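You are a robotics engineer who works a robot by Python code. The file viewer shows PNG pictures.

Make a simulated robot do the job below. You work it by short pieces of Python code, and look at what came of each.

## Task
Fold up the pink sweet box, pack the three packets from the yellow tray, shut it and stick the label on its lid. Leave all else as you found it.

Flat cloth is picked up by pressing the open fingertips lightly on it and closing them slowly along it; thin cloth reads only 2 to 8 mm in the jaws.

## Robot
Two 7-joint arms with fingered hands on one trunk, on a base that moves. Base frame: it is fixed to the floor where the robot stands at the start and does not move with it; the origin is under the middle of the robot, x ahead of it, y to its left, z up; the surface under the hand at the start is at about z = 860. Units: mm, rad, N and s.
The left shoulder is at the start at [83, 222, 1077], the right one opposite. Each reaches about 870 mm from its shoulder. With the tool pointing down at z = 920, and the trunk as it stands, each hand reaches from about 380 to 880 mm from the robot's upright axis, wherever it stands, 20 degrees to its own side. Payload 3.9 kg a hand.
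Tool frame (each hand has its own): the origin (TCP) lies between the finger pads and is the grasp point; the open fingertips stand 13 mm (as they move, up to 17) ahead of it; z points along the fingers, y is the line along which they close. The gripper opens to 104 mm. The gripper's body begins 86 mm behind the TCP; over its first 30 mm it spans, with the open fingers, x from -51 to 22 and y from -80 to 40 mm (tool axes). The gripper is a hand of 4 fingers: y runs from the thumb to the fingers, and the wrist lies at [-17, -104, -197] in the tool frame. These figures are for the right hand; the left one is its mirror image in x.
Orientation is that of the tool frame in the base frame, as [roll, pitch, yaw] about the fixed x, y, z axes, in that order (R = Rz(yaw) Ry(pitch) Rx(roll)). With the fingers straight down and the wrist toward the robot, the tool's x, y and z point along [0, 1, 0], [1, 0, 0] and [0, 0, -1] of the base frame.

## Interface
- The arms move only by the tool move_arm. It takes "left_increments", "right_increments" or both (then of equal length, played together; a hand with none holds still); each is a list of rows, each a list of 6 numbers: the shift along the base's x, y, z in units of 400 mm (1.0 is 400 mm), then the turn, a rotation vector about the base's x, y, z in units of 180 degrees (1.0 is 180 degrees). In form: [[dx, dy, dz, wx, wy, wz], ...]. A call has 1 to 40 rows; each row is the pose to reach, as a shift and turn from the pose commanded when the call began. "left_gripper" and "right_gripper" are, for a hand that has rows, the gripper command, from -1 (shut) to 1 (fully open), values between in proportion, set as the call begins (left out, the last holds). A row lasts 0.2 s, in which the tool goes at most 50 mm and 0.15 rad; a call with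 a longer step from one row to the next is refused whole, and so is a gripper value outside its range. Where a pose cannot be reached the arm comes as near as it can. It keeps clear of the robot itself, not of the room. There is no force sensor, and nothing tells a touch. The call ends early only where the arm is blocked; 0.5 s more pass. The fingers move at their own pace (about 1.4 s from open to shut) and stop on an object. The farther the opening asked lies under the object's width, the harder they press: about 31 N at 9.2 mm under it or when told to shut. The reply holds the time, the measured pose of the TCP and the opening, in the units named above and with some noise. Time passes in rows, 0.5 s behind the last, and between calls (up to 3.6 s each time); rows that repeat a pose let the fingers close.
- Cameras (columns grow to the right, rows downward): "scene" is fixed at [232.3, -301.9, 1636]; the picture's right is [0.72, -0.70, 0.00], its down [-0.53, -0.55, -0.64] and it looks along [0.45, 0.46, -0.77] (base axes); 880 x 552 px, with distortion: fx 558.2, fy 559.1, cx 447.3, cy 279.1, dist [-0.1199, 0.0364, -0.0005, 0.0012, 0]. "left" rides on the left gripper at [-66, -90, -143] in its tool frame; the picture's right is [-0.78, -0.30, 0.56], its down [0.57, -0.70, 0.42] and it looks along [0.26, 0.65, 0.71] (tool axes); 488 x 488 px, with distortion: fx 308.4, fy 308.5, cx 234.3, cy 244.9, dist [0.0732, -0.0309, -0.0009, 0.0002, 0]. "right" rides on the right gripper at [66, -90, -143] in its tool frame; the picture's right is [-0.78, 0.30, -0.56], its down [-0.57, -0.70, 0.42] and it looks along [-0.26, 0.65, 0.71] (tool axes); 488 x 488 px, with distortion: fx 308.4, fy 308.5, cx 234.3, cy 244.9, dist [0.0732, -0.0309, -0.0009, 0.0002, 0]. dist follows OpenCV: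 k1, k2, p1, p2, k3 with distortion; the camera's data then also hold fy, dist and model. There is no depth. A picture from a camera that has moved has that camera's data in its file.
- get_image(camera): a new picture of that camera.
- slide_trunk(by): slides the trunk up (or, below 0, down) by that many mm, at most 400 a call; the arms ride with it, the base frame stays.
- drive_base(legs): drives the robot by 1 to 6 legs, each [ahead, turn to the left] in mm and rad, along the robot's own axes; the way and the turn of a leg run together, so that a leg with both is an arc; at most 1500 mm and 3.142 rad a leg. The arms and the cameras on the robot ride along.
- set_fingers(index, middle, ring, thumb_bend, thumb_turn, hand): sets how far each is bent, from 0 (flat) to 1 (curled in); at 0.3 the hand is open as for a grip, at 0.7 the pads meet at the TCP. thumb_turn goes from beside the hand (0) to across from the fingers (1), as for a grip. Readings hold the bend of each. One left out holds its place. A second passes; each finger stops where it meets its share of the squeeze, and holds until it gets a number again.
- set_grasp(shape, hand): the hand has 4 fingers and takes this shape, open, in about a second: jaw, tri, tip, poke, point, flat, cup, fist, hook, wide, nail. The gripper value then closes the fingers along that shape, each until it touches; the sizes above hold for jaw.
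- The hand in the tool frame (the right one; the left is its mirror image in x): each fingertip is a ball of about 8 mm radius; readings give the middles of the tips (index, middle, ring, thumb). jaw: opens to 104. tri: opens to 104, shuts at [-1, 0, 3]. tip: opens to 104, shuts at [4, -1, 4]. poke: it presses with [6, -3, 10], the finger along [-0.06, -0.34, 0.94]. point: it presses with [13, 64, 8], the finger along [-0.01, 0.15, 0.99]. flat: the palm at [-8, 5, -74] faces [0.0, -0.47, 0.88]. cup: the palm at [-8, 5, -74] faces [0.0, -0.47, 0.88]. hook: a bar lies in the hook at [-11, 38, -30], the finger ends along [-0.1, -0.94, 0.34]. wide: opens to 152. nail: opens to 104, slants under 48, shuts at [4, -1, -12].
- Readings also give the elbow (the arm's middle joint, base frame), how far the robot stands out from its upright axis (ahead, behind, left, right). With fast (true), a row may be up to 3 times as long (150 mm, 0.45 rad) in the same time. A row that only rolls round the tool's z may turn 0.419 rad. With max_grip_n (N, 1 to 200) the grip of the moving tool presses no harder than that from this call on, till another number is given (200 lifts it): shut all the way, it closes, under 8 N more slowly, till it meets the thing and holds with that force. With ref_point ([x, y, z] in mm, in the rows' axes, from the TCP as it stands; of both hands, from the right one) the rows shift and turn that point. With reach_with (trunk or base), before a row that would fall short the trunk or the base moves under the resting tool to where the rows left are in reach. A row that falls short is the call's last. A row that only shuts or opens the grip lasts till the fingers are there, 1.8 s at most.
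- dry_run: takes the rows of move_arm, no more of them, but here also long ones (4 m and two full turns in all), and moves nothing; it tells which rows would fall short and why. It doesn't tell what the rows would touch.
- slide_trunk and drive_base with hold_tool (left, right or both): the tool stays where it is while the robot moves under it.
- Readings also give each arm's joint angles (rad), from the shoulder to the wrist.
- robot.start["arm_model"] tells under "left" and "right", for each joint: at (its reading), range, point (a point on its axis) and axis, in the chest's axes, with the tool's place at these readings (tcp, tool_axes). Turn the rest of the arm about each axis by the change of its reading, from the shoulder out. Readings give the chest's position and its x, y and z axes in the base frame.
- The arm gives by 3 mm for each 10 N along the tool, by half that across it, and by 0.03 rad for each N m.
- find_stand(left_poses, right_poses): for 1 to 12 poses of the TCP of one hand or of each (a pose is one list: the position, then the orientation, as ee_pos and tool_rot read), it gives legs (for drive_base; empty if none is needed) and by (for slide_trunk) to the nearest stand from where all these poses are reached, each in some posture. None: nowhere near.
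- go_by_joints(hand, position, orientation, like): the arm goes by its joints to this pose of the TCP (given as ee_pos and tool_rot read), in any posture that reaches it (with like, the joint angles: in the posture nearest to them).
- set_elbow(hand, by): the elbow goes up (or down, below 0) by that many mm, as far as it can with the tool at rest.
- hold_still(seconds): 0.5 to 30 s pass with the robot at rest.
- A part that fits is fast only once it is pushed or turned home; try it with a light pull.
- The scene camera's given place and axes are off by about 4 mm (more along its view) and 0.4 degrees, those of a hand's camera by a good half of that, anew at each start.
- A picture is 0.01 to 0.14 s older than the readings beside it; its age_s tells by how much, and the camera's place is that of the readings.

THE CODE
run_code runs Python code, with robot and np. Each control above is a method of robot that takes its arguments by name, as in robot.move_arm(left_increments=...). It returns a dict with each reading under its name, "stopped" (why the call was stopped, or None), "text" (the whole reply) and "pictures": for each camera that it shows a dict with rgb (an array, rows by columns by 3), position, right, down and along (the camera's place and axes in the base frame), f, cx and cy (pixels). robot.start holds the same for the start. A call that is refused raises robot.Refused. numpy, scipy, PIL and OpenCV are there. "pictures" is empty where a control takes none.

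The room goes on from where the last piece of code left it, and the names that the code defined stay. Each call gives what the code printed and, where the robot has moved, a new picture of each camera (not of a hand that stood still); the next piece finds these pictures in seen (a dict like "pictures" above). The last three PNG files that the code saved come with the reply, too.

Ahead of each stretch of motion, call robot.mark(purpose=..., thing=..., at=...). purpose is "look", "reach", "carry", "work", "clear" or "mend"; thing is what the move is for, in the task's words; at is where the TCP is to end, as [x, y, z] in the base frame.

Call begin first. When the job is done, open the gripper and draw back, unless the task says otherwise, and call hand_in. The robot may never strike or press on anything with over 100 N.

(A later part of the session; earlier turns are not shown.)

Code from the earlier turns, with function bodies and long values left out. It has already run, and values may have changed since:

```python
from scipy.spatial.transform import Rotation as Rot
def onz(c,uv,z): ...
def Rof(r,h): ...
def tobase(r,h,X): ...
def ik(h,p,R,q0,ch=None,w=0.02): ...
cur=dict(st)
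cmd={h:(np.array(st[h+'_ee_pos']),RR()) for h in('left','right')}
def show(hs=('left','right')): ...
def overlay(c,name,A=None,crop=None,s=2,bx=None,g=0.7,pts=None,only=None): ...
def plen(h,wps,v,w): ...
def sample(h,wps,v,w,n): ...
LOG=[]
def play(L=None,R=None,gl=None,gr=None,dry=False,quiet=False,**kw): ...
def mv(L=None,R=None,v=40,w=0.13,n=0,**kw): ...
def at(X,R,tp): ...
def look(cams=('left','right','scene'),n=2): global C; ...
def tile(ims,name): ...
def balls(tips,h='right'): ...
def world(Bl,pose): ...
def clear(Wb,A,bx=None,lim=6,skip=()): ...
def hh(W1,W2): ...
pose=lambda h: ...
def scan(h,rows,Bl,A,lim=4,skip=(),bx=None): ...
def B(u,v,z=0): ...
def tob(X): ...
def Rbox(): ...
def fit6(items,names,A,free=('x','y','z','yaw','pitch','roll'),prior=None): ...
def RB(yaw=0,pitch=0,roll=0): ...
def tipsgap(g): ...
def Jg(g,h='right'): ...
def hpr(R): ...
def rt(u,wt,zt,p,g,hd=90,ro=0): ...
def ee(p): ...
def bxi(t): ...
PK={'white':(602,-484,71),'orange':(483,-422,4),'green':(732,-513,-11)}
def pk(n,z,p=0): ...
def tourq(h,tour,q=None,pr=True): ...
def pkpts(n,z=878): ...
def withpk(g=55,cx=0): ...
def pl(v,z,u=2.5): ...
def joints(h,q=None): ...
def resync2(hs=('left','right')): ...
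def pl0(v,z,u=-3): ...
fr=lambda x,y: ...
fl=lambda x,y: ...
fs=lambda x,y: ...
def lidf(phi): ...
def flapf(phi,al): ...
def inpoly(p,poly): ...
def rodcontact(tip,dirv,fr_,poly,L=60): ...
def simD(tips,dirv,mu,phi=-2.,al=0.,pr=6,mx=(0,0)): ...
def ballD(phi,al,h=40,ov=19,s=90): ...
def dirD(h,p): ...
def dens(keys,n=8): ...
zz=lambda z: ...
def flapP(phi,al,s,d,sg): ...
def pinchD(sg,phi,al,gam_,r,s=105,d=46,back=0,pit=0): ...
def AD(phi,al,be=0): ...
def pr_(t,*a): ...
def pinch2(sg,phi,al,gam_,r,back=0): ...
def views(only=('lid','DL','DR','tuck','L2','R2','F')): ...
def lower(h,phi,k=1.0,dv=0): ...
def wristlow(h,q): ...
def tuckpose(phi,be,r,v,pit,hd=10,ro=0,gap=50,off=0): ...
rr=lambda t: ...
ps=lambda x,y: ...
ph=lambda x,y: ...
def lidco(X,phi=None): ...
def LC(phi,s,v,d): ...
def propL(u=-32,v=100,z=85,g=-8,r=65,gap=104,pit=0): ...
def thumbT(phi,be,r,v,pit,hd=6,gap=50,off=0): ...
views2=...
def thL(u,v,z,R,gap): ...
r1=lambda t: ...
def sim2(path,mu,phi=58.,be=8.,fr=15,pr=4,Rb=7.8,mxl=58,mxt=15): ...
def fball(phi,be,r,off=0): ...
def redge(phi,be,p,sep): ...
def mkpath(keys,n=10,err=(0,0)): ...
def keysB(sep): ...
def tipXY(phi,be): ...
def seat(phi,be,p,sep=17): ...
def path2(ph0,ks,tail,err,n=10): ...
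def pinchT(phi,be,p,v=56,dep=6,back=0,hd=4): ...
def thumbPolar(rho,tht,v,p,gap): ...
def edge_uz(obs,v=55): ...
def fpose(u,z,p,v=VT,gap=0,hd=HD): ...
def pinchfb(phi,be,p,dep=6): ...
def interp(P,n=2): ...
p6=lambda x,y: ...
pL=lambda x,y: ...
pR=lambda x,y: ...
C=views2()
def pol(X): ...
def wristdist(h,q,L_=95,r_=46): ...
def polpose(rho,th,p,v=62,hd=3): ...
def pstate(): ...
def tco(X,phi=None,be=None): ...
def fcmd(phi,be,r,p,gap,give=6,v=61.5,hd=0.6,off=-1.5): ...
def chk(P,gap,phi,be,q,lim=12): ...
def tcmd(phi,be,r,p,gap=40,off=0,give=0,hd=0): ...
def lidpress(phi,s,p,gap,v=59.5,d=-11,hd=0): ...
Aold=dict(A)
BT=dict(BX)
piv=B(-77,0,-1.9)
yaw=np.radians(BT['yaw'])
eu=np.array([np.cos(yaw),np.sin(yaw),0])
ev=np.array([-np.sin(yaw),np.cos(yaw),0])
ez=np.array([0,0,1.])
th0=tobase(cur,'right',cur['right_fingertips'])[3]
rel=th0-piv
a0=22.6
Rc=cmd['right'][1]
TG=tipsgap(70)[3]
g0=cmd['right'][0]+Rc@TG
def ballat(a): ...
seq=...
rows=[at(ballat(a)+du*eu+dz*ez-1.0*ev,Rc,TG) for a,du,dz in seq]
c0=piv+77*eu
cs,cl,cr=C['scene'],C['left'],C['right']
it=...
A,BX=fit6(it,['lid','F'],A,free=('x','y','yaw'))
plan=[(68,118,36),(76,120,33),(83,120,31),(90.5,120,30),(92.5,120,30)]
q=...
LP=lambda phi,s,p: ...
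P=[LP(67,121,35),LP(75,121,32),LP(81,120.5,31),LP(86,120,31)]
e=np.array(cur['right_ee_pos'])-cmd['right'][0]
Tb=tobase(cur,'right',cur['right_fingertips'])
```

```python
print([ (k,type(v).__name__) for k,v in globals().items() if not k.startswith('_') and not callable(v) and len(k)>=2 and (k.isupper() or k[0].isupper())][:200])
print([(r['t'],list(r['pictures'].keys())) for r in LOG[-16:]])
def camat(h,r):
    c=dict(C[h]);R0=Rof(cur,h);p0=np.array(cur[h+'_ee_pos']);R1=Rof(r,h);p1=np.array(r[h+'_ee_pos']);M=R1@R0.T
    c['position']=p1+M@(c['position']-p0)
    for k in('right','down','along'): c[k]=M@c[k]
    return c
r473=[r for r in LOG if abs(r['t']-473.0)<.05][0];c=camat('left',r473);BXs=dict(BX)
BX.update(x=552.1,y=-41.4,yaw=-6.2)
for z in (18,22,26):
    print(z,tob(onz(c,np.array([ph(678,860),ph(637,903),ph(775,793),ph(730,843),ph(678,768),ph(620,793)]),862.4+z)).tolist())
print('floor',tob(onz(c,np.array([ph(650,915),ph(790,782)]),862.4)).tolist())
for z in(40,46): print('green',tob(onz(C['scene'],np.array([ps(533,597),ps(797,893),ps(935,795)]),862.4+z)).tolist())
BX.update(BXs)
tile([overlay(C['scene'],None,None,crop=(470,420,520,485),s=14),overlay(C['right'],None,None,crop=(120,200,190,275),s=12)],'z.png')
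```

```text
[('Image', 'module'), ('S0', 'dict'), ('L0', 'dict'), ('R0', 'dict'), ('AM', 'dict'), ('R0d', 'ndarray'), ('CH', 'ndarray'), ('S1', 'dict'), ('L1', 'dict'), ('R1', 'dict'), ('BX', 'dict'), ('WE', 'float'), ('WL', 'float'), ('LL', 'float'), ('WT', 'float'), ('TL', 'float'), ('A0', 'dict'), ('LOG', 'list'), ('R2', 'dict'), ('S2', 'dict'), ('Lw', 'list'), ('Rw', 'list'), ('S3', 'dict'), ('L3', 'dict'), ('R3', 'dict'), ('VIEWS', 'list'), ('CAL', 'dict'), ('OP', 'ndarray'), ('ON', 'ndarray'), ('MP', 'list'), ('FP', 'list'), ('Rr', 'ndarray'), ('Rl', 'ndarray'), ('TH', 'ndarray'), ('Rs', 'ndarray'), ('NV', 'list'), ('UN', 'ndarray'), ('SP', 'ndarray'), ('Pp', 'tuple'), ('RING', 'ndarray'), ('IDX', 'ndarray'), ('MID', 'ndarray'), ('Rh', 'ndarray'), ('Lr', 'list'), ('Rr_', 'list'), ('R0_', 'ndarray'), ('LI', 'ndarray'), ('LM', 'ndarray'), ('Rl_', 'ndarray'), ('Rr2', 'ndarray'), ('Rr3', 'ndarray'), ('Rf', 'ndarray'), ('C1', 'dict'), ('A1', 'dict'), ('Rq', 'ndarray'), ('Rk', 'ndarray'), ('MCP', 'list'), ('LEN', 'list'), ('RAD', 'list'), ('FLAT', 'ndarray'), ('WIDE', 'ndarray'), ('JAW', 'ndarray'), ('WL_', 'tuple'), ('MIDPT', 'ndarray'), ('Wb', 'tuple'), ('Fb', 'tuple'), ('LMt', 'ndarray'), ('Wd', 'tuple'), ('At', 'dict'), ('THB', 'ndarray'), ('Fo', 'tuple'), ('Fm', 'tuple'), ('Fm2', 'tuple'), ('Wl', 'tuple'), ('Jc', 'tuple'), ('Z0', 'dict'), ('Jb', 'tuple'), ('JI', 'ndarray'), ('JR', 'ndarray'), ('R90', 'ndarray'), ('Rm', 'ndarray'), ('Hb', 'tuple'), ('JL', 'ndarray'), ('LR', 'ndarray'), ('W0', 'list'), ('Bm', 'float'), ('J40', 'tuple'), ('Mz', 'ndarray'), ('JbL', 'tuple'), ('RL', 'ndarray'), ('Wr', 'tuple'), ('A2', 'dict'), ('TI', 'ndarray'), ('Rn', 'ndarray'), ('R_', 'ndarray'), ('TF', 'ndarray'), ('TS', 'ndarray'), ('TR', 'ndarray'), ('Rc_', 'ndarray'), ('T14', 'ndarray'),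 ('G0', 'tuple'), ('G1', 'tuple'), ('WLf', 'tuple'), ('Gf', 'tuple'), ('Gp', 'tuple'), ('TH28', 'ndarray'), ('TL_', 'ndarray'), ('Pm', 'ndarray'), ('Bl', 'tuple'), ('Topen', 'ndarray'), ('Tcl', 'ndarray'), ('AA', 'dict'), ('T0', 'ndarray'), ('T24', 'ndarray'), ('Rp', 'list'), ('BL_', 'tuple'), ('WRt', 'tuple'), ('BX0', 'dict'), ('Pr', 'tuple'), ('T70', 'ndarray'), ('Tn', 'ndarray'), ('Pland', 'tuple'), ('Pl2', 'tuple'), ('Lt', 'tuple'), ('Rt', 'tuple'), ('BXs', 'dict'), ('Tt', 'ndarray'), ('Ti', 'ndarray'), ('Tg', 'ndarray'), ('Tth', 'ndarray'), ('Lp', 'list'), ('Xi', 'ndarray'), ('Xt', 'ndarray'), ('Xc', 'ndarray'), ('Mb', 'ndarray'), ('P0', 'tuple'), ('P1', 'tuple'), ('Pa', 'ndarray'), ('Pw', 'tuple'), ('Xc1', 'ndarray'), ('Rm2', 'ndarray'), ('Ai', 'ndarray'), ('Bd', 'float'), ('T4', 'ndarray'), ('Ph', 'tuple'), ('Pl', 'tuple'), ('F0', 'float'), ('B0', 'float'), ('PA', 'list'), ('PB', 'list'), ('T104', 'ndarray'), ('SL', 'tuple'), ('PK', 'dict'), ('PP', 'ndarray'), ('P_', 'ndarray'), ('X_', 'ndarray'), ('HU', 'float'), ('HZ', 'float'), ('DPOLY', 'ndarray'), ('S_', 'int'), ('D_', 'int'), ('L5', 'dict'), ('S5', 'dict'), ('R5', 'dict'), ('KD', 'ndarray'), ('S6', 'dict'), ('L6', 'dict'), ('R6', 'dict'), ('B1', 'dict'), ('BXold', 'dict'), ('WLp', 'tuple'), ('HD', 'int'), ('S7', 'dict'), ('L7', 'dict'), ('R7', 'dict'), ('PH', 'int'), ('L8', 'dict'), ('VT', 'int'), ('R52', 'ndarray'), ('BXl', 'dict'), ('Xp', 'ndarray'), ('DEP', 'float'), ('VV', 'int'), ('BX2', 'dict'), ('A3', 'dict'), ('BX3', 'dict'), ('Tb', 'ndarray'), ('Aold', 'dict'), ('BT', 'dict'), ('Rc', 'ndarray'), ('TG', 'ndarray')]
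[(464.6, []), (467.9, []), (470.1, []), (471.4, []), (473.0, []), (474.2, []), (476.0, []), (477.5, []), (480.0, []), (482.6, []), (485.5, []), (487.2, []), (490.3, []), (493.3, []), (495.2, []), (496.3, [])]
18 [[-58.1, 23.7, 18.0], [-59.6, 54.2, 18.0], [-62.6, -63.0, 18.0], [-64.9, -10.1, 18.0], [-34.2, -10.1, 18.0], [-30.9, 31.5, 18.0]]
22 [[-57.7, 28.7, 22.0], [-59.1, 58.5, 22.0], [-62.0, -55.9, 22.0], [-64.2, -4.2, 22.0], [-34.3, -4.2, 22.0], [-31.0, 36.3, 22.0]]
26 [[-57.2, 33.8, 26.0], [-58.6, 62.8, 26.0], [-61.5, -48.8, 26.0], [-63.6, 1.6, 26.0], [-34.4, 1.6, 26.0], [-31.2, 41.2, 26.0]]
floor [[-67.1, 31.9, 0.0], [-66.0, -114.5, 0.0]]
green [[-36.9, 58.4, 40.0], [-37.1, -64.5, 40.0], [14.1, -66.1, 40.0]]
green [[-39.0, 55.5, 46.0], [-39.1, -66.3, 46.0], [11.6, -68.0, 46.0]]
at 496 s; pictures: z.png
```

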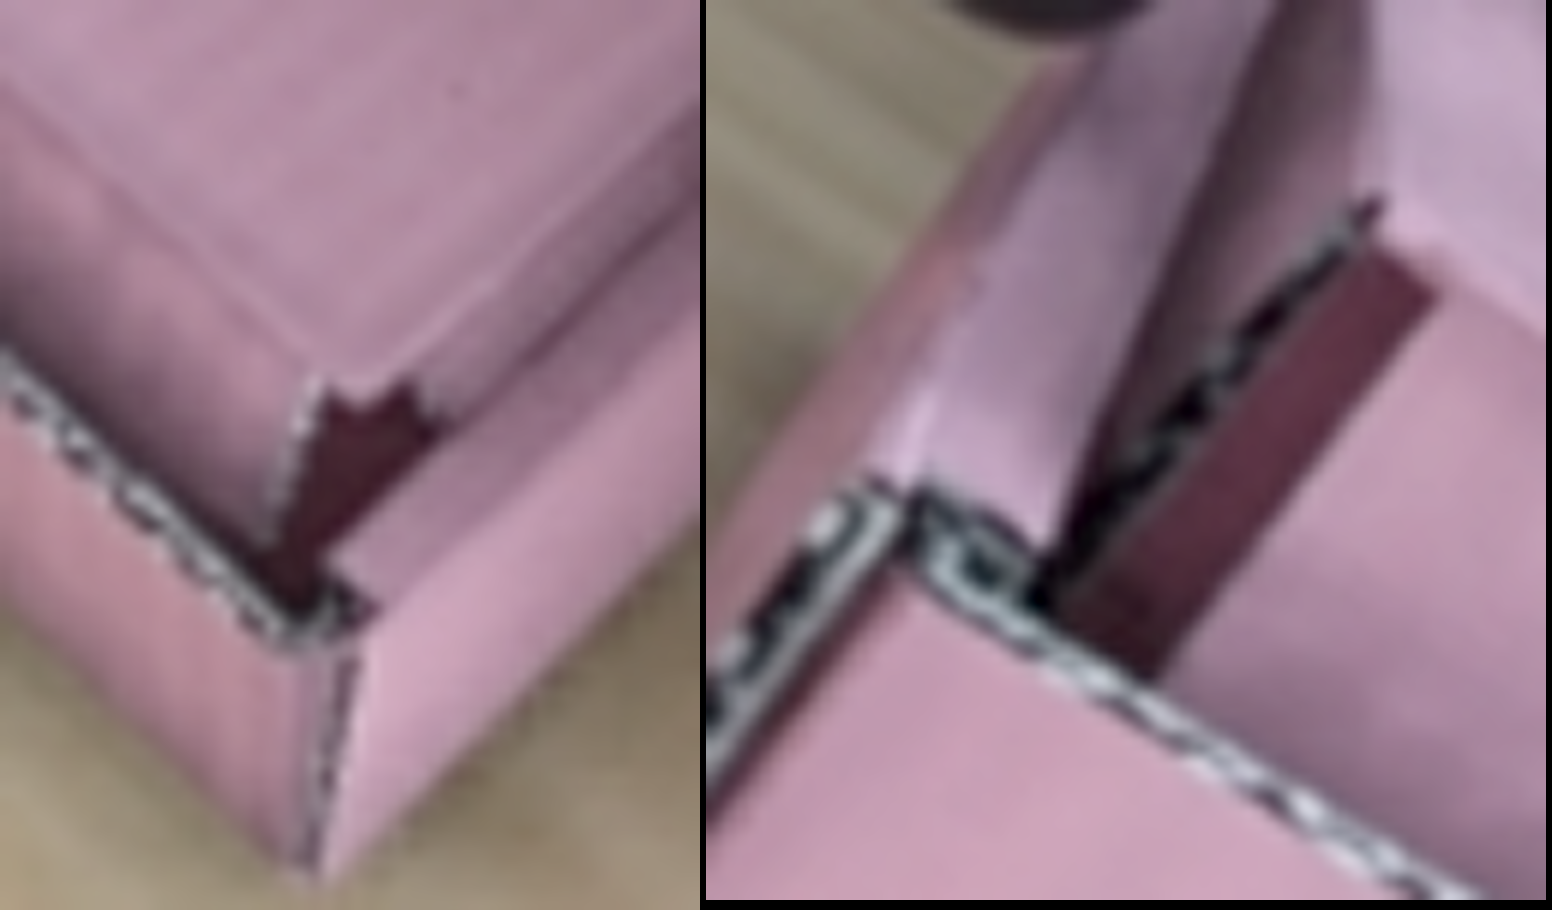

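```python
print(PK)
A['lid']=80+90-A['B'];A['tuck']=92
ch=np.array([-139.5,0,1133.]);qL=np.array(cur['left_joint angles']);RL0=pose('left')[1];print((Rbox().T@RL0).round(2))
TLf=np.array(cur['left_fingertips']);BLf=balls(TLf*[-1,1,1],'left')
BXf=dict(BX);ev=Rbox()@np.array([0,1.,0]);eu=Rbox()@np.array([1.,0,0])
def tilted(a,ue=77.):
    "box tilted back by a with its back bottom edge at u=ue of the flat frame"
    e=np.array([BXf['x'],BXf['y'],860.5])+ue*eu;c=e+Rot.from_rotvec(ev*np.radians(a)).as_matrix()@(-77*eu+1.9*ez)
    return dict(x=c[0],y=c[1],z=c[2],yaw=BXf['yaw'],pitch=float(a),roll=0.)
for b in (0,30,45,55):
  for yw in (0,20):
    R=Rot.from_rotvec(ev*np.radians(b)).as_matrix()@Rot.from_euler('z',yw,degrees=True).as_matrix()@RL0
    P=at(B(86,88,16),R,TLf[2]);q,e1,e2=ik('left',*P,qL,ch);W_=world(BLf,P)
    print(b,yw,P[0].round(),q.round(2),round(e1,1),round(e2,1),wristlow('left',q),tob(TLf@R.T+P[0]).round().tolist())
    for a in(0,20,38):
        ue=86-(18*np.tan(np.radians(a))+8/np.cos(np.radians(a)))
        print('    ',a,clear(W_,A,tilted(a,ue),lim=3))
```

```text
{'white': (602.5, -485, 73.5), 'orange': (485.3, -433.8, 4.6), 'green': (np.float64(735.5696266191989), np.float64(-514.8513368079425), np.float64(-9.429592545707735))}
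[[ 0.13  0.93 -0.33]
 [ 0.35 -0.36 -0.87]
 [-0.93 -0.   -0.37]]
0 0 [566.  65. 912.] [ 1.36  0.7  -2.03  0.83  0.62  0.96  2.35] 0.0 0.0 (np.float64(15.7), array([537., 277., 971.])) [[76.0, 71.0, 59.0], [82.0, 77.0, 37.0], [86.0, 88.0, 16.0], [-31.0, 120.0, 49.0]]
     0 {'B': ('index2', -9.5), 'lid': ('index1', -8.4), 'FL': ('thumbT', -2.7), 'BL': ('index1', -2.6), 'L1': ('thumbT', -5.9), 'L2': ('index1', -1.6), 'L3': ('index1', -1.6), 'DL': ('index1', -5.5)}
     20 {'base': ('thumbT', 2.8), 'B': ('middle2', -8.2), 'lid': ('index1', -9.9), 'FL': ('thumbT', -2.5), 'BL': ('index1', -4.0), 'L1': ('thumbT', -5.2), 'L2': ('index1', -7.6), 'L3': ('index1', -7.5), 'DL': ('index1', -11.2)}
     38 {'B': ('middle2', -8.6), 'lid': ('index1', -4.6), 'BL': ('middle1', -7.1), 'L1': ('middle1', -11.4), 'L2': ('index1', -10.9), 'L3': ('index1', -10.3), 'DL': ('index1', -10.9)}
0 20 [566.  44. 912.] [ 1.11  0.93 -1.5   1.38  0.56  0.26  2.17] 0.0 0.1 (np.float64(21.5), array([466., 233., 971.])) [[83.0, 69.0, 59.0], [86.0, 76.0, 37.0], [86.0, 88.0, 16.0], [-34.0, 78.0, 49.0]]
     0 {'B': ('index1', -10.3), 'lid': ('index1', -10.3), 'FL': ('thumb1', -8.5), 'BL': ('index1', -2.3), 'L1': ('thumb1', -12.9), 'L2': ('thumb1', -11.6), 'L3': ('thumb1', -10.8), 'DL': ('thumb1', -8.5)}
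     20 {'base': ('thumbT', 0.7), 'B': ('middle1', -10.6), 'lid': ('index1', -7.6), 'FL': ('thumb1', -9.2), 'BL': ('middle1', -9.7), 'L1': ('thumb1', -12.3), 'L2': ('index0', -9.0), 'L3': ('thumb1', -11.5), 'DL': ('index1', -8.2)}
     38 {'base': ('thumb1', -11.1), 'B': ('ring1', -8.1), 'lid': ('index1', -1.1), 'FL': ('thumb1', -6.3), 'BL': ('middle1', -9.5), 'L1': ('thumb1', -11.1), 'L2': ('index0', -7.8), 'L3': ('middle1', -10.9), 'DL': ('index1', -7.9)}
30 0 [591.  65. 937.] [ 1.42  0.45 -2.56  0.41  0.95  1.26  2.99] 3.8 4.9 (np.float64(50.3), array([ 572.,  275., 1007.])) [[99.0, 71.0, 58.0], [93.0, 77.0, 36.0], [86.0, 88.0, 16.0], [2.0, 120.0, 103.0]]
     0 {'B': ('ringT', 1.8)}
     20 {'B': ('indexT', -2.5), 'lid': ('indexT', -1.5), 'FL': ('thumbT', 2.6), 'L1': ('thumbT', -4.2), 'L2': ('thumbT', -4.2), 'L3': ('thumbT', 1.1)}
     38 {'B': ('middleT', -6.9), 'lid': ('index2', -8.6), 'FL': ('thumbT', -2.6), 'L1': ('thumbT', -5.8), 'L2': ('index1', 2.7), 'L3': ('thumbT', 0.7), 'DL': ('index1', 0.3)}
30 20 [591.  44. 937.] [ 1.67  0.71 -2.35  1.07  0.72  0.69  2.99] 0.0 0.0 (np.float64(86.2), array([ 532.,  232., 1039.])) [[105.0, 69.0, 55.0], [97.0, 76.0, 34.0], [86.0, 88.0, 16.0], [-2.0, 78.0, 105.0]]
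     0 {'B': ('ringT', 1.8)}
     20 {'B': ('ring1', -0.7), 'lid': ('thumb2', -8.0), 'BL': ('ring1', -0.6), 'L1': ('ring1', -1.6), 'DL': ('thumb2', -7.4)}
     38 {'B': ('indexT', -8.0), 'lid': ('indexT', -8.4), 'FL': ('thumb1', -9.5), 'BL': ('ring1', -3.9), 'L1': ('thumb1', -12.9), 'L2': ('thumb1', -6.8), 'L3': ('thumb1', -10.9), 'DL': ('thumb1', -8.8)}
45 0 [608.  65. 944.] [ 1.53  0.53 -2.56  0.68  1.04  1.13  2.99] 10.1 16.3 (np.float64(48.7), array([ 562.,  275., 1003.])) [[110.0, 71.0, 53.0], [98.0, 77.0, 34.0], [86.0, 88.0, 16.0], [27.0, 120.0, 122.0]]
     0 {'B': ('ringT', 1.8)}
     20 {'B': ('ringT', 1.7)}
     38 {'B': ('indexT', -4.2), 'lid': ('indexT', -4.2), 'FL': ('thumbT', 2.7), 'L1': ('thumbT', -3.2), 'L2': ('thumbT', -3.2), 'L3': ('thumbT', 1.6)}
45 20 [607.  44. 944.] [ 1.75  0.61 -2.56  1.07  1.02  0.77  2.99] 4.7 11.9 (np.float64(86.0), array([ 538.,  234., 1037.])) [[114.0, 69.0, 49.0], [101.0, 76.0, 31.0], [86.0, 88.0, 16.0], [24.0, 78.0, 125.0]]
     0 {'B': ('ringT', 1.8)}
     20 {'B': ('ringT', 1.7), 'BL': ('ring1', 2.0), 'L1': ('ring1', 1.9)}
     38 {'B': ('ring1', -1.4), 'lid': ('thumb2', -8.6), 'BL': ('ring1', -1.4), 'L1': ('ring1', -2.3), 'DL': ('thumb2', -7.5)}
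55 0 [619.  65. 947.] [ 1.56  0.55 -2.56  0.79  1.13  1.06  2.99] 14.0 24.9 (np.float64(42.8), array([554., 274., 996.])) [[116.0, 71.0, 49.0], [101.0, 77.0, 32.0], [86.0, 88.0, 16.0], [46.0, 120.0, 131.0]]
     0 {'B': ('ringT', 1.8)}
     20 {'B': ('ringT', 1.7)}
     38 {'B': ('ringT', 1.4)}
55 20 [619.  44. 947.] [ 1.75  0.61 -2.56  1.1   1.12  0.73  2.99] 8.5 21.6 (np.float64(80.8), array([ 534.,  233., 1031.])) [[120.0, 69.0, 44.0], [103.0, 76.0, 28.0], [86.0, 88.0, 16.0], [44.0, 78.0, 134.0]]
     0 {'B': ('ringT', 1.8)}
     20 {'B': ('ringT', 1.7)}
     38 {'B': ('ring1', 0.3), 'lid': ('thumbT', -0.9), 'BL': ('ring1', 0.3), 'L1': ('ring1', -0.0)}
at 496 s; pictures: none, as the robot has not moved
```

```python
A['lid']=83+90-A['B']
RLc=cmd['left'][1];TRf=tipsgap(70);RRs=RB(8,12,33)
Lp_=lambda u,v,z: at(B(u,v,z),RLc,TLf[0])
Rp_=lambda u,v,z,R=None: at(B(u,v,z),RRs if R is None else R,TRf[0])
UC,ZC=-48,55
Lw=[Lp_(96,110,86),Lp_(88,138,84),Lp_(50,146,76),Lp_(-25,146,60),Lp_(UC,138,ZC),Lp_(UC,131,ZC)]
Rw=[Rp_(-46,60,100,RB(-2,29)),Rp_(-46,20,118,RB(0,24,6)),Rp_(-47,-90,115,RB(5,16,22)),Rp_(UC,-138,92),Rp_(UC,-142,64),Rp_(UC,-131,ZC)]
n=13;Ls=sample('left',Lw,40,.13,n);Rs_=sample('right',Rw,40,.13,n)
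print(plen('left',Lw,40,.13)[2][-1],plen('right',Rw,40,.13)[2][-1])
scan('left',Ls,BLf,A,lim=6);scan('right',Rs_,Jg(70),A,lim=6)
def arc(a,u=UC,z=ZC):
    a=np.radians(a);return 77-(77-u)*np.cos(a)+(z+1.9)*np.sin(a),(77-u)*np.sin(a)+(z+1.9)*np.cos(a)-1.9
qL=np.array(cur['left_joint angles']);qR=np.array(cur['right_joint angles'])
for l,r in list(zip(Ls,Rs_))[1::2]+[(Ls[-1],Rs_[-1])]+[(Lp_(arc(a)[0],127,arc(a)[1]),Rp_(arc(a)[0],-127,arc(a)[1])) for a in(15,28,40)]:
    qL,e1,_=ik('left',*l,qL,ch);qR,e2,_=ik('right',*r,qR,ch);print(qL.round(2),round(e1,1),wristlow('left',qL),qR.round(2),round(e2,1),wristlow('right',qR)[0],hh(world(BLf,l),world(Jg(70),r))[2])
for a in(15,28,40):
    u,z=arc(a);print(a,clear(world(BLf,Lp_(u,127,z)),A,tilted(a),lim=6),clear(world(Jg(70),Rp_(u,-127,z)),A,tilted(a),lim=6))
play(L=Ls,R=Rs_,dry=True)
```

```text
5.276962988188963 7.339706288290367
left 12 {'L1': ('indexT', 5.3)}
right 0 {'lid': ('middleT', 3.3)}
[ 1.35  0.64 -2.1   0.59  0.64  1.13  2.45] 0.0 (np.float64(40.3), array([557., 314., 998.])) [ 1.03  0.74 -1.25  2.06  0.07 -1.49  1.6 ] 0.0 124.2 106.6
[ 1.35  0.72 -2.09  0.65  0.63  1.15  2.42] 0.0 (np.float64(38.4), array([547., 344., 995.])) [ 0.94  0.93 -1.11  2.18  0.22 -1.32  1.58] 0.0 148.3 175.5
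[ 1.38  0.9  -2.05  0.96  0.59  1.03  2.32] 0.0 (np.float64(34.2), array([516., 350., 989.])) [ 0.83  1.14 -0.99  2.24  0.36 -1.09  1.56] 0.0 155.2 200.4
[ 1.38  1.02 -2.03  1.19  0.57  0.94  2.25] 0.0 (np.float64(29.7), array([484., 351., 982.])) [ 0.74  1.34 -0.9   2.25  0.54 -0.82  1.53] 0.0 160.7 230.9
[ 1.37  1.13 -2.01  1.37  0.56  0.87  2.18] 0.0 (np.float64(25.4), array([453., 351., 975.])) [ 0.67  1.47 -0.89  2.2   0.73 -0.54  1.45] 0.0 150.8 254.9
[ 1.35  1.21 -1.99  1.52  0.55  0.8   2.12] 0.0 (np.float64(21.5), array([422., 347., 968.])) [ 0.64  1.51 -0.94  2.14  0.84 -0.37  1.35] 0.0 127.0 265.8
[ 1.34  1.22 -1.98  1.58  0.56  0.76  2.09] 0.0 (np.float64(20.7), array([413., 337., 966.])) [ 0.6   1.44 -0.93  2.12  0.75 -0.38  1.39] 0.0 108.0 245.4
[ 1.41  1.21 -1.99  1.54  0.54  0.78  2.18] 0.0 (np.float64(47.3), array([432., 333., 997.])) [ 0.72  1.44 -0.95  2.09  0.91 -0.43  1.31] 0.0 142.5 237.4
[ 1.46  1.17 -2.01  1.45  0.53  0.82  2.25] 0.0 (np.float64(66.2), array([ 454.,  332., 1018.])) [ 0.82  1.41 -0.96  2.03  1.05 -0.47  1.21] 0.0 169.7 237.4
[ 1.49  1.1  -2.02  1.33  0.53  0.87  2.32] 0.0 (np.float64(79.3), array([ 479.,  332., 1034.])) [ 0.9   1.36 -0.97  1.95  1.15 -0.51  1.12] 0.0 190.6 237.4
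15 {'FL': ('indexT', 5.1), 'L1': ('indexT', 1.3)} {'R1': ('indexT', 2.3)}
28 {'FL': ('indexT', 5.1), 'L1': ('indexT', 1.3)} {'R1': ('indexT', 2.3)}
40 {'FL': ('indexT', 5.1), 'L1': ('indexT', 1.3)} {'R1': ('indexT', 2.3)}
every row is in reach
at 496 s; pictures: scene
```

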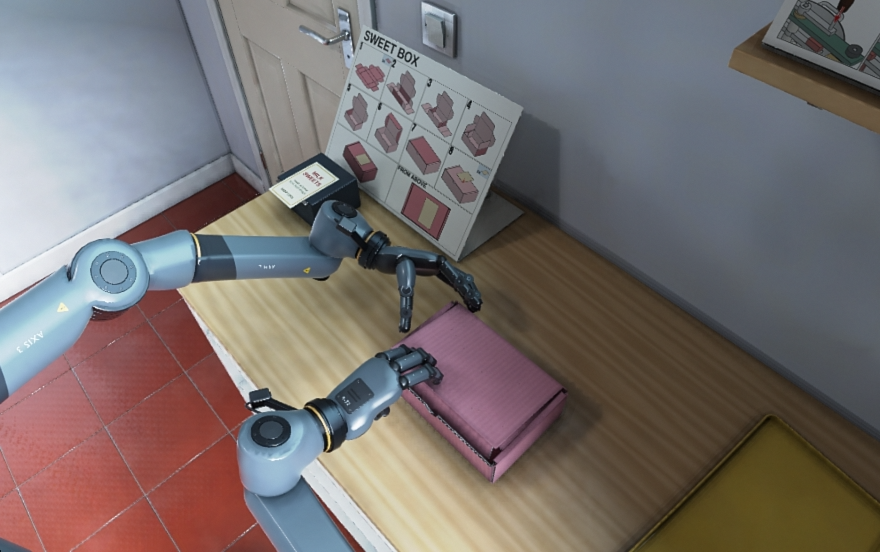

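```python
qL=np.array(cur['left_joint angles']);mx=[]
for l in Ls[:8]:
    qL,e1,_=ik('left',*l,qL,ch);a_,P_,X_=joints('left',qL);ax=X_[5]*np.sign(X_[5][2]);mx.append((P_[5]-95*ax).round().tolist())
print(mx)
assert max(m[1] for m in mx)<385 or max(m[0] for m in mx)<520
robot.mark(purpose='mend',thing='pink sweet box (packet under its tuck)',at=[float(x) for x in Rs_[-1][0]])
play(L=Ls,R=Rs_)
look();views2()
print(tob(tobase(cur,'left',cur['left_fingertips'])),tob(tobase(cur,'right',cur['right_fingertips'])))
```

```text
[[506.0, 309.0, 917.0], [510.0, 326.0, 916.0], [505.0, 341.0, 915.0], [498.0, 354.0, 915.0], [478.0, 355.0, 914.0], [459.0, 357.0, 913.0], [441.0, 357.0, 911.0], [423.0, 355.0, 910.0]]
t 499.5 stopped None chest [-138.7, -0.1, 1139.2]
left [441.6, 126.4, 909.1] err [-0.6  1.5  1.8] [-0.003  0.004  0.001] gap 98.6 jaw q [1.29, 1.23, -1.93, 1.57, 0.52, 0.75, 2.11]
    tips [[-12.1, 57.0, 2.9], [11.0, 60.1, 4.2], [35.1, 60.0, 1.5], [-0.3, -60.3, 0.6]] bend [0.31, 0.3, 0.3, 0.12, 0.97]
    base [[492.1, 99.0, 919.1], [497.6, 104.8, 897.2], [501.6, 115.5, 875.8], [385.2, 147.6, 909.3]]
right [449.9, -180.2, 908.7] err [ 0.1 -2.5 -0.7] [-0.005  0.004 -0.005] gap 68.9 jaw q [0.54, 1.41, -0.86, 2.11, 0.76, -0.42, 1.34]
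    tips [[11.0, 43.3, 4.6], [-10.4, 42.2, 3.5], [-33.2, 43.7, 0.4], [-0.6, -42.5, 3.1]] bend [0.43, 0.43, 0.43, 0.44, 0.99]
    base [[492.0, -167.7, 918.2], [493.1, -186.2, 907.4], [496.6, -206.8, 897.8], [408.5, -179.8, 898.6]]
[[ -48.5  132.6   56.7]
 [ -43.   138.4   34.8]
 [ -39.1  149.1   13.4]
 [-155.6  181.1   46.9]] [[ -48.3 -134.1   55.8]
 [ -47.2 -152.6   45. ]
 [ -43.6 -173.3   35.4]
 [-131.8 -146.3   36.2]]
at 500 s; pictures: scene, right, left, s.png, a.png
```

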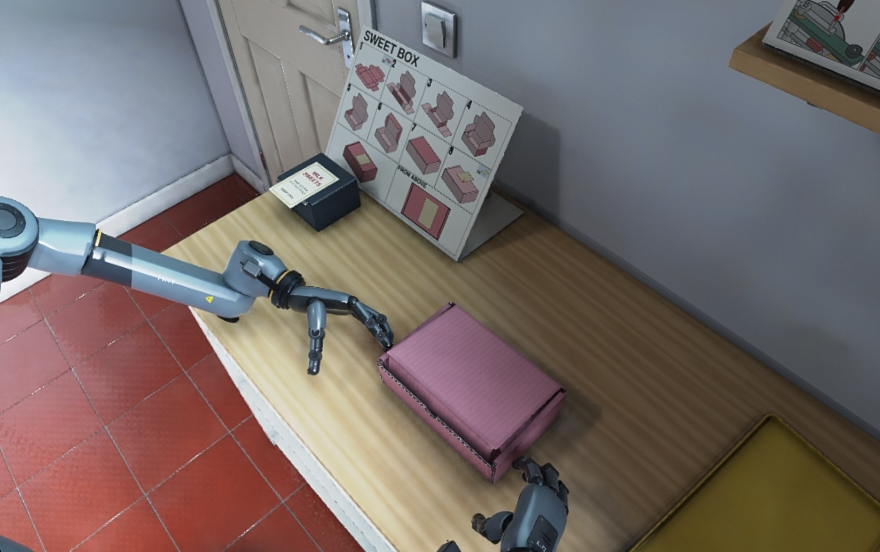

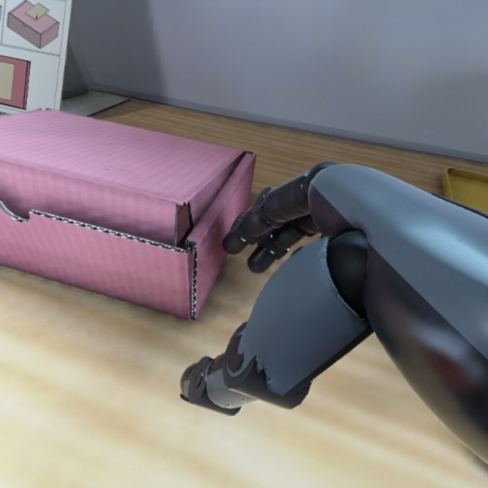

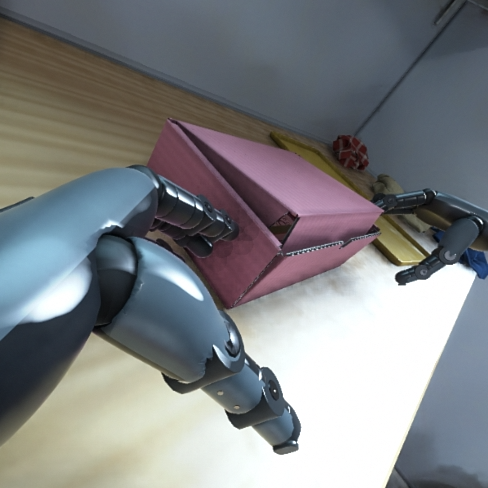

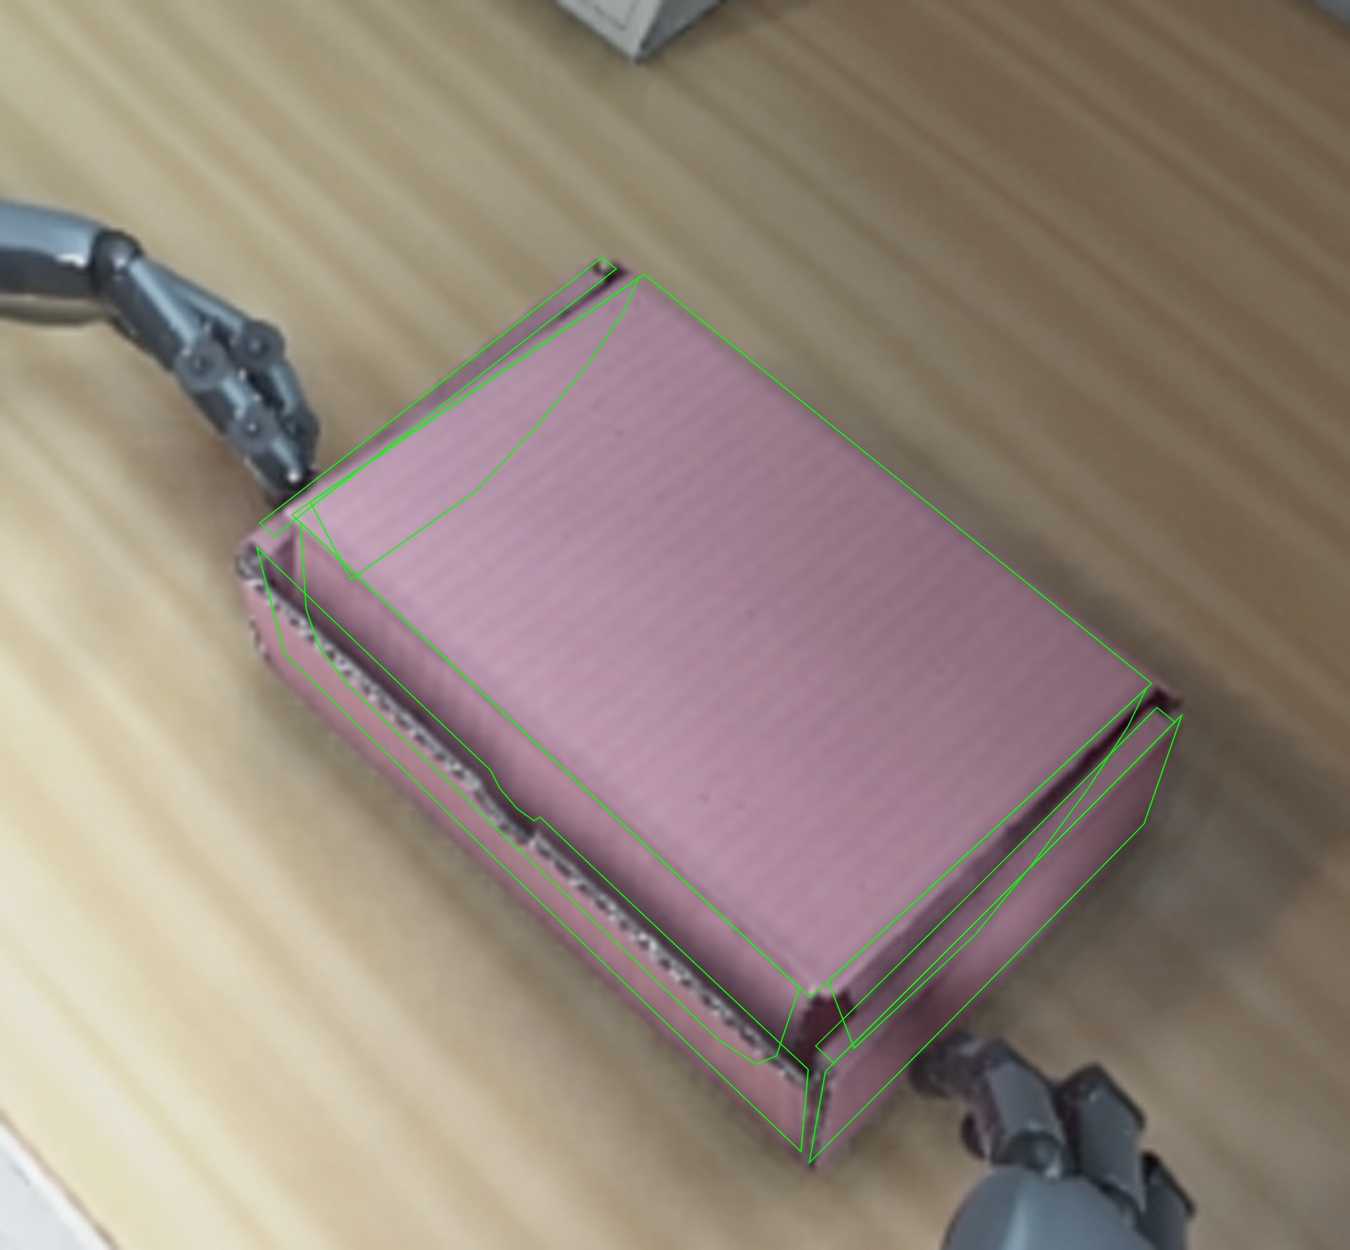

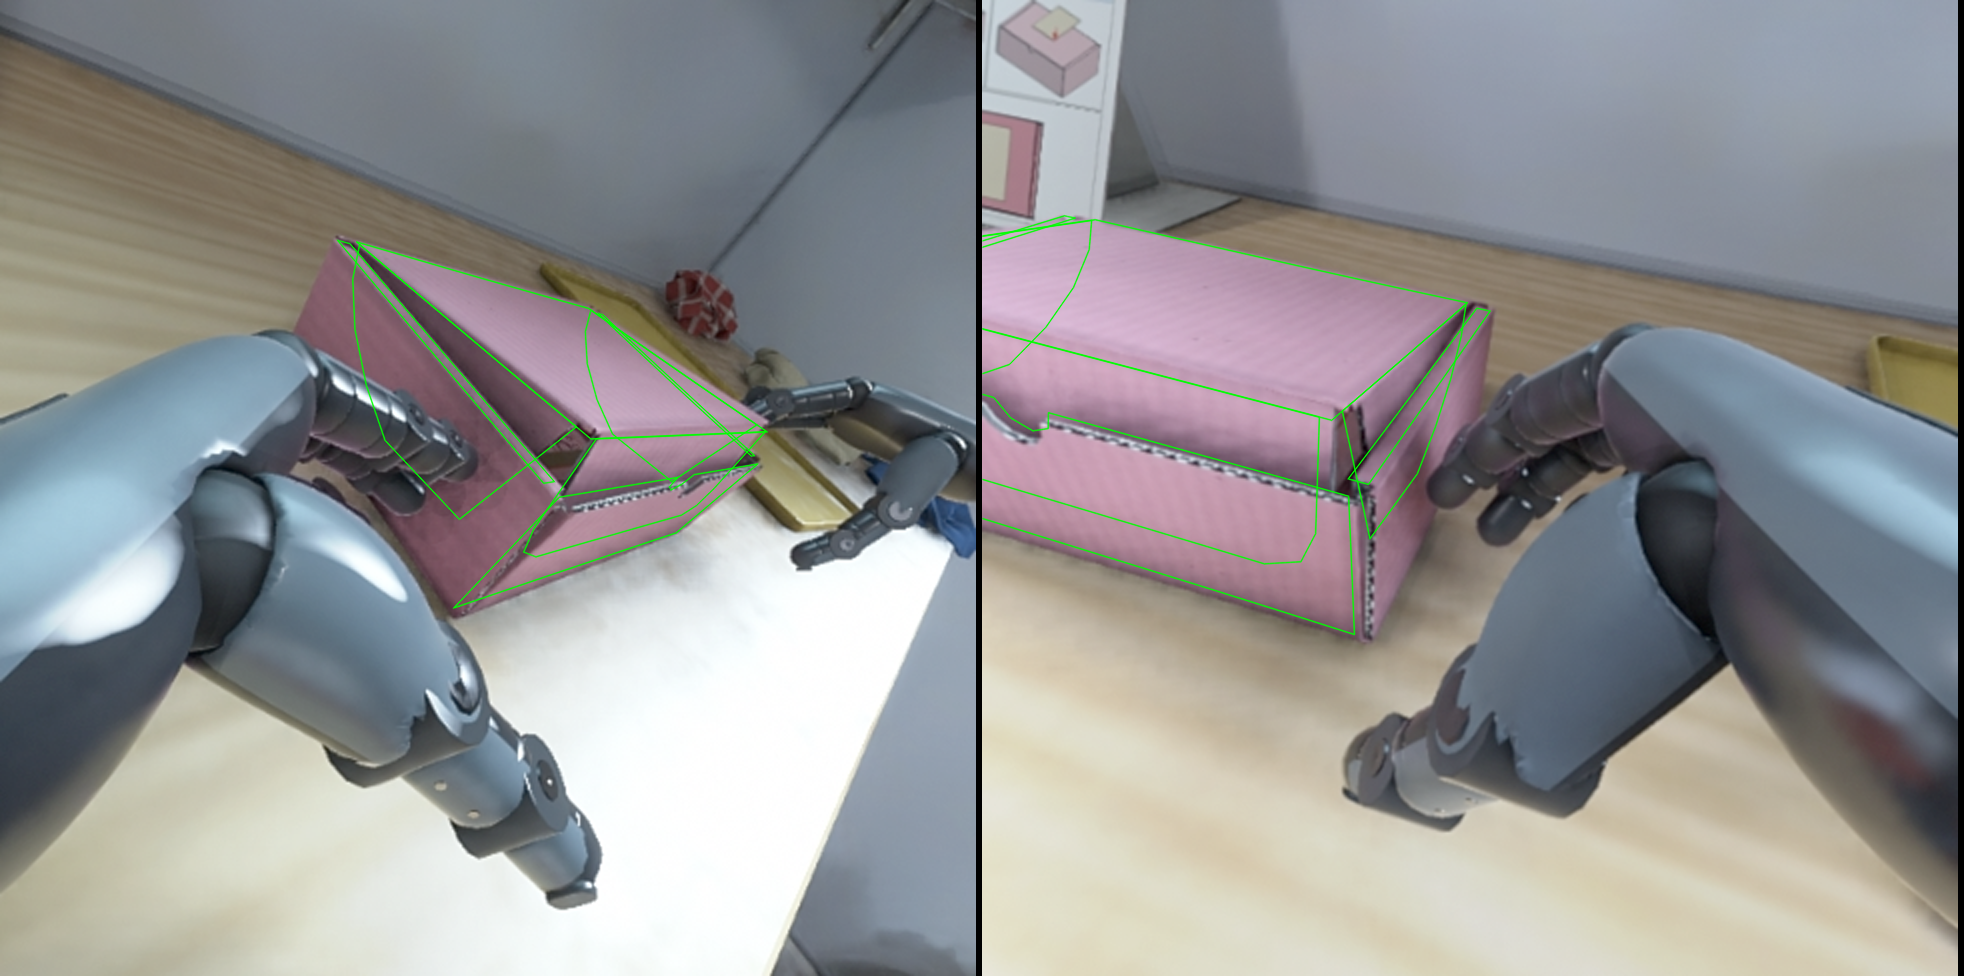

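```python
S8=C['scene'].get('raw',C['scene']);L9=C['left'].get('raw');R9=C['right'].get('raw')
BX['x']-=2;BXf=dict(BX);UC,ZC=-47,53.5
Lq=Lp_(UC,120.5,ZC);Rq=Rp_(UC,-119.5,ZC)
robot.mark(purpose='mend',thing='pink sweet box (packet under its tuck)',at=[float(x) for x in Rq[0]])
mv(L=[Lq],R=[Rq],n=3)
print(tob(tobase(cur,'left',cur['left_fingertips'])),tob(tobase(cur,'right',cur['right_fingertips'])))
look();views2()
```

```text
t 500.6 stopped None chest [-140.0, -1.2, 1140.4]
left [441.4, 117.9, 906.0] err [0.2 3.5 0.2] [-0.004 -0.002  0.016] gap 98.6 jaw q [1.28, 1.22, -1.91, 1.59, 0.54, 0.72, 2.09]
    tips [[-12.1, 57.0, 2.9], [11.0, 60.1, 4.2], [35.1, 60.0, 1.5], [-0.3, -60.3, 0.6]] bend [0.31, 0.3, 0.3, 0.12, 0.97]
    base [[492.3, 91.3, 916.3], [497.8, 97.1, 894.4], [501.8, 107.9, 873.0], [384.6, 138.3, 905.9]]
right [448.6, -171.6, 908.4] err [-0.2 -5.4  0.5] [-0.004  0.004 -0.02 ] gap 68.8 jaw q [0.52, 1.37, -0.84, 2.12, 0.7, -0.46, 1.39]
    tips [[11.0, 43.3, 4.6], [-10.4, 42.2, 3.5], [-33.2, 43.7, 0.4], [-0.6, -42.5, 3.1]] bend [0.43, 0.43, 0.43, 0.44, 0.99]
    base [[490.9, -159.7, 917.9], [491.7, -178.2, 907.1], [494.9, -198.9, 897.5], [407.2, -170.6, 898.3]]
[[ -46.4  124.9   53.9]
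 [ -40.8  130.7   32. ]
 [ -36.9  141.5   10.6]
 [-154.1  171.7   43.5]] [[ -47.5 -126.1   55.5]
 [ -46.6 -144.6   44.7]
 [ -43.3 -165.3   35.1]
 [-131.1 -137.1   35.9]]
at 501 s; pictures: scene, right, left, s.png, a.png
```

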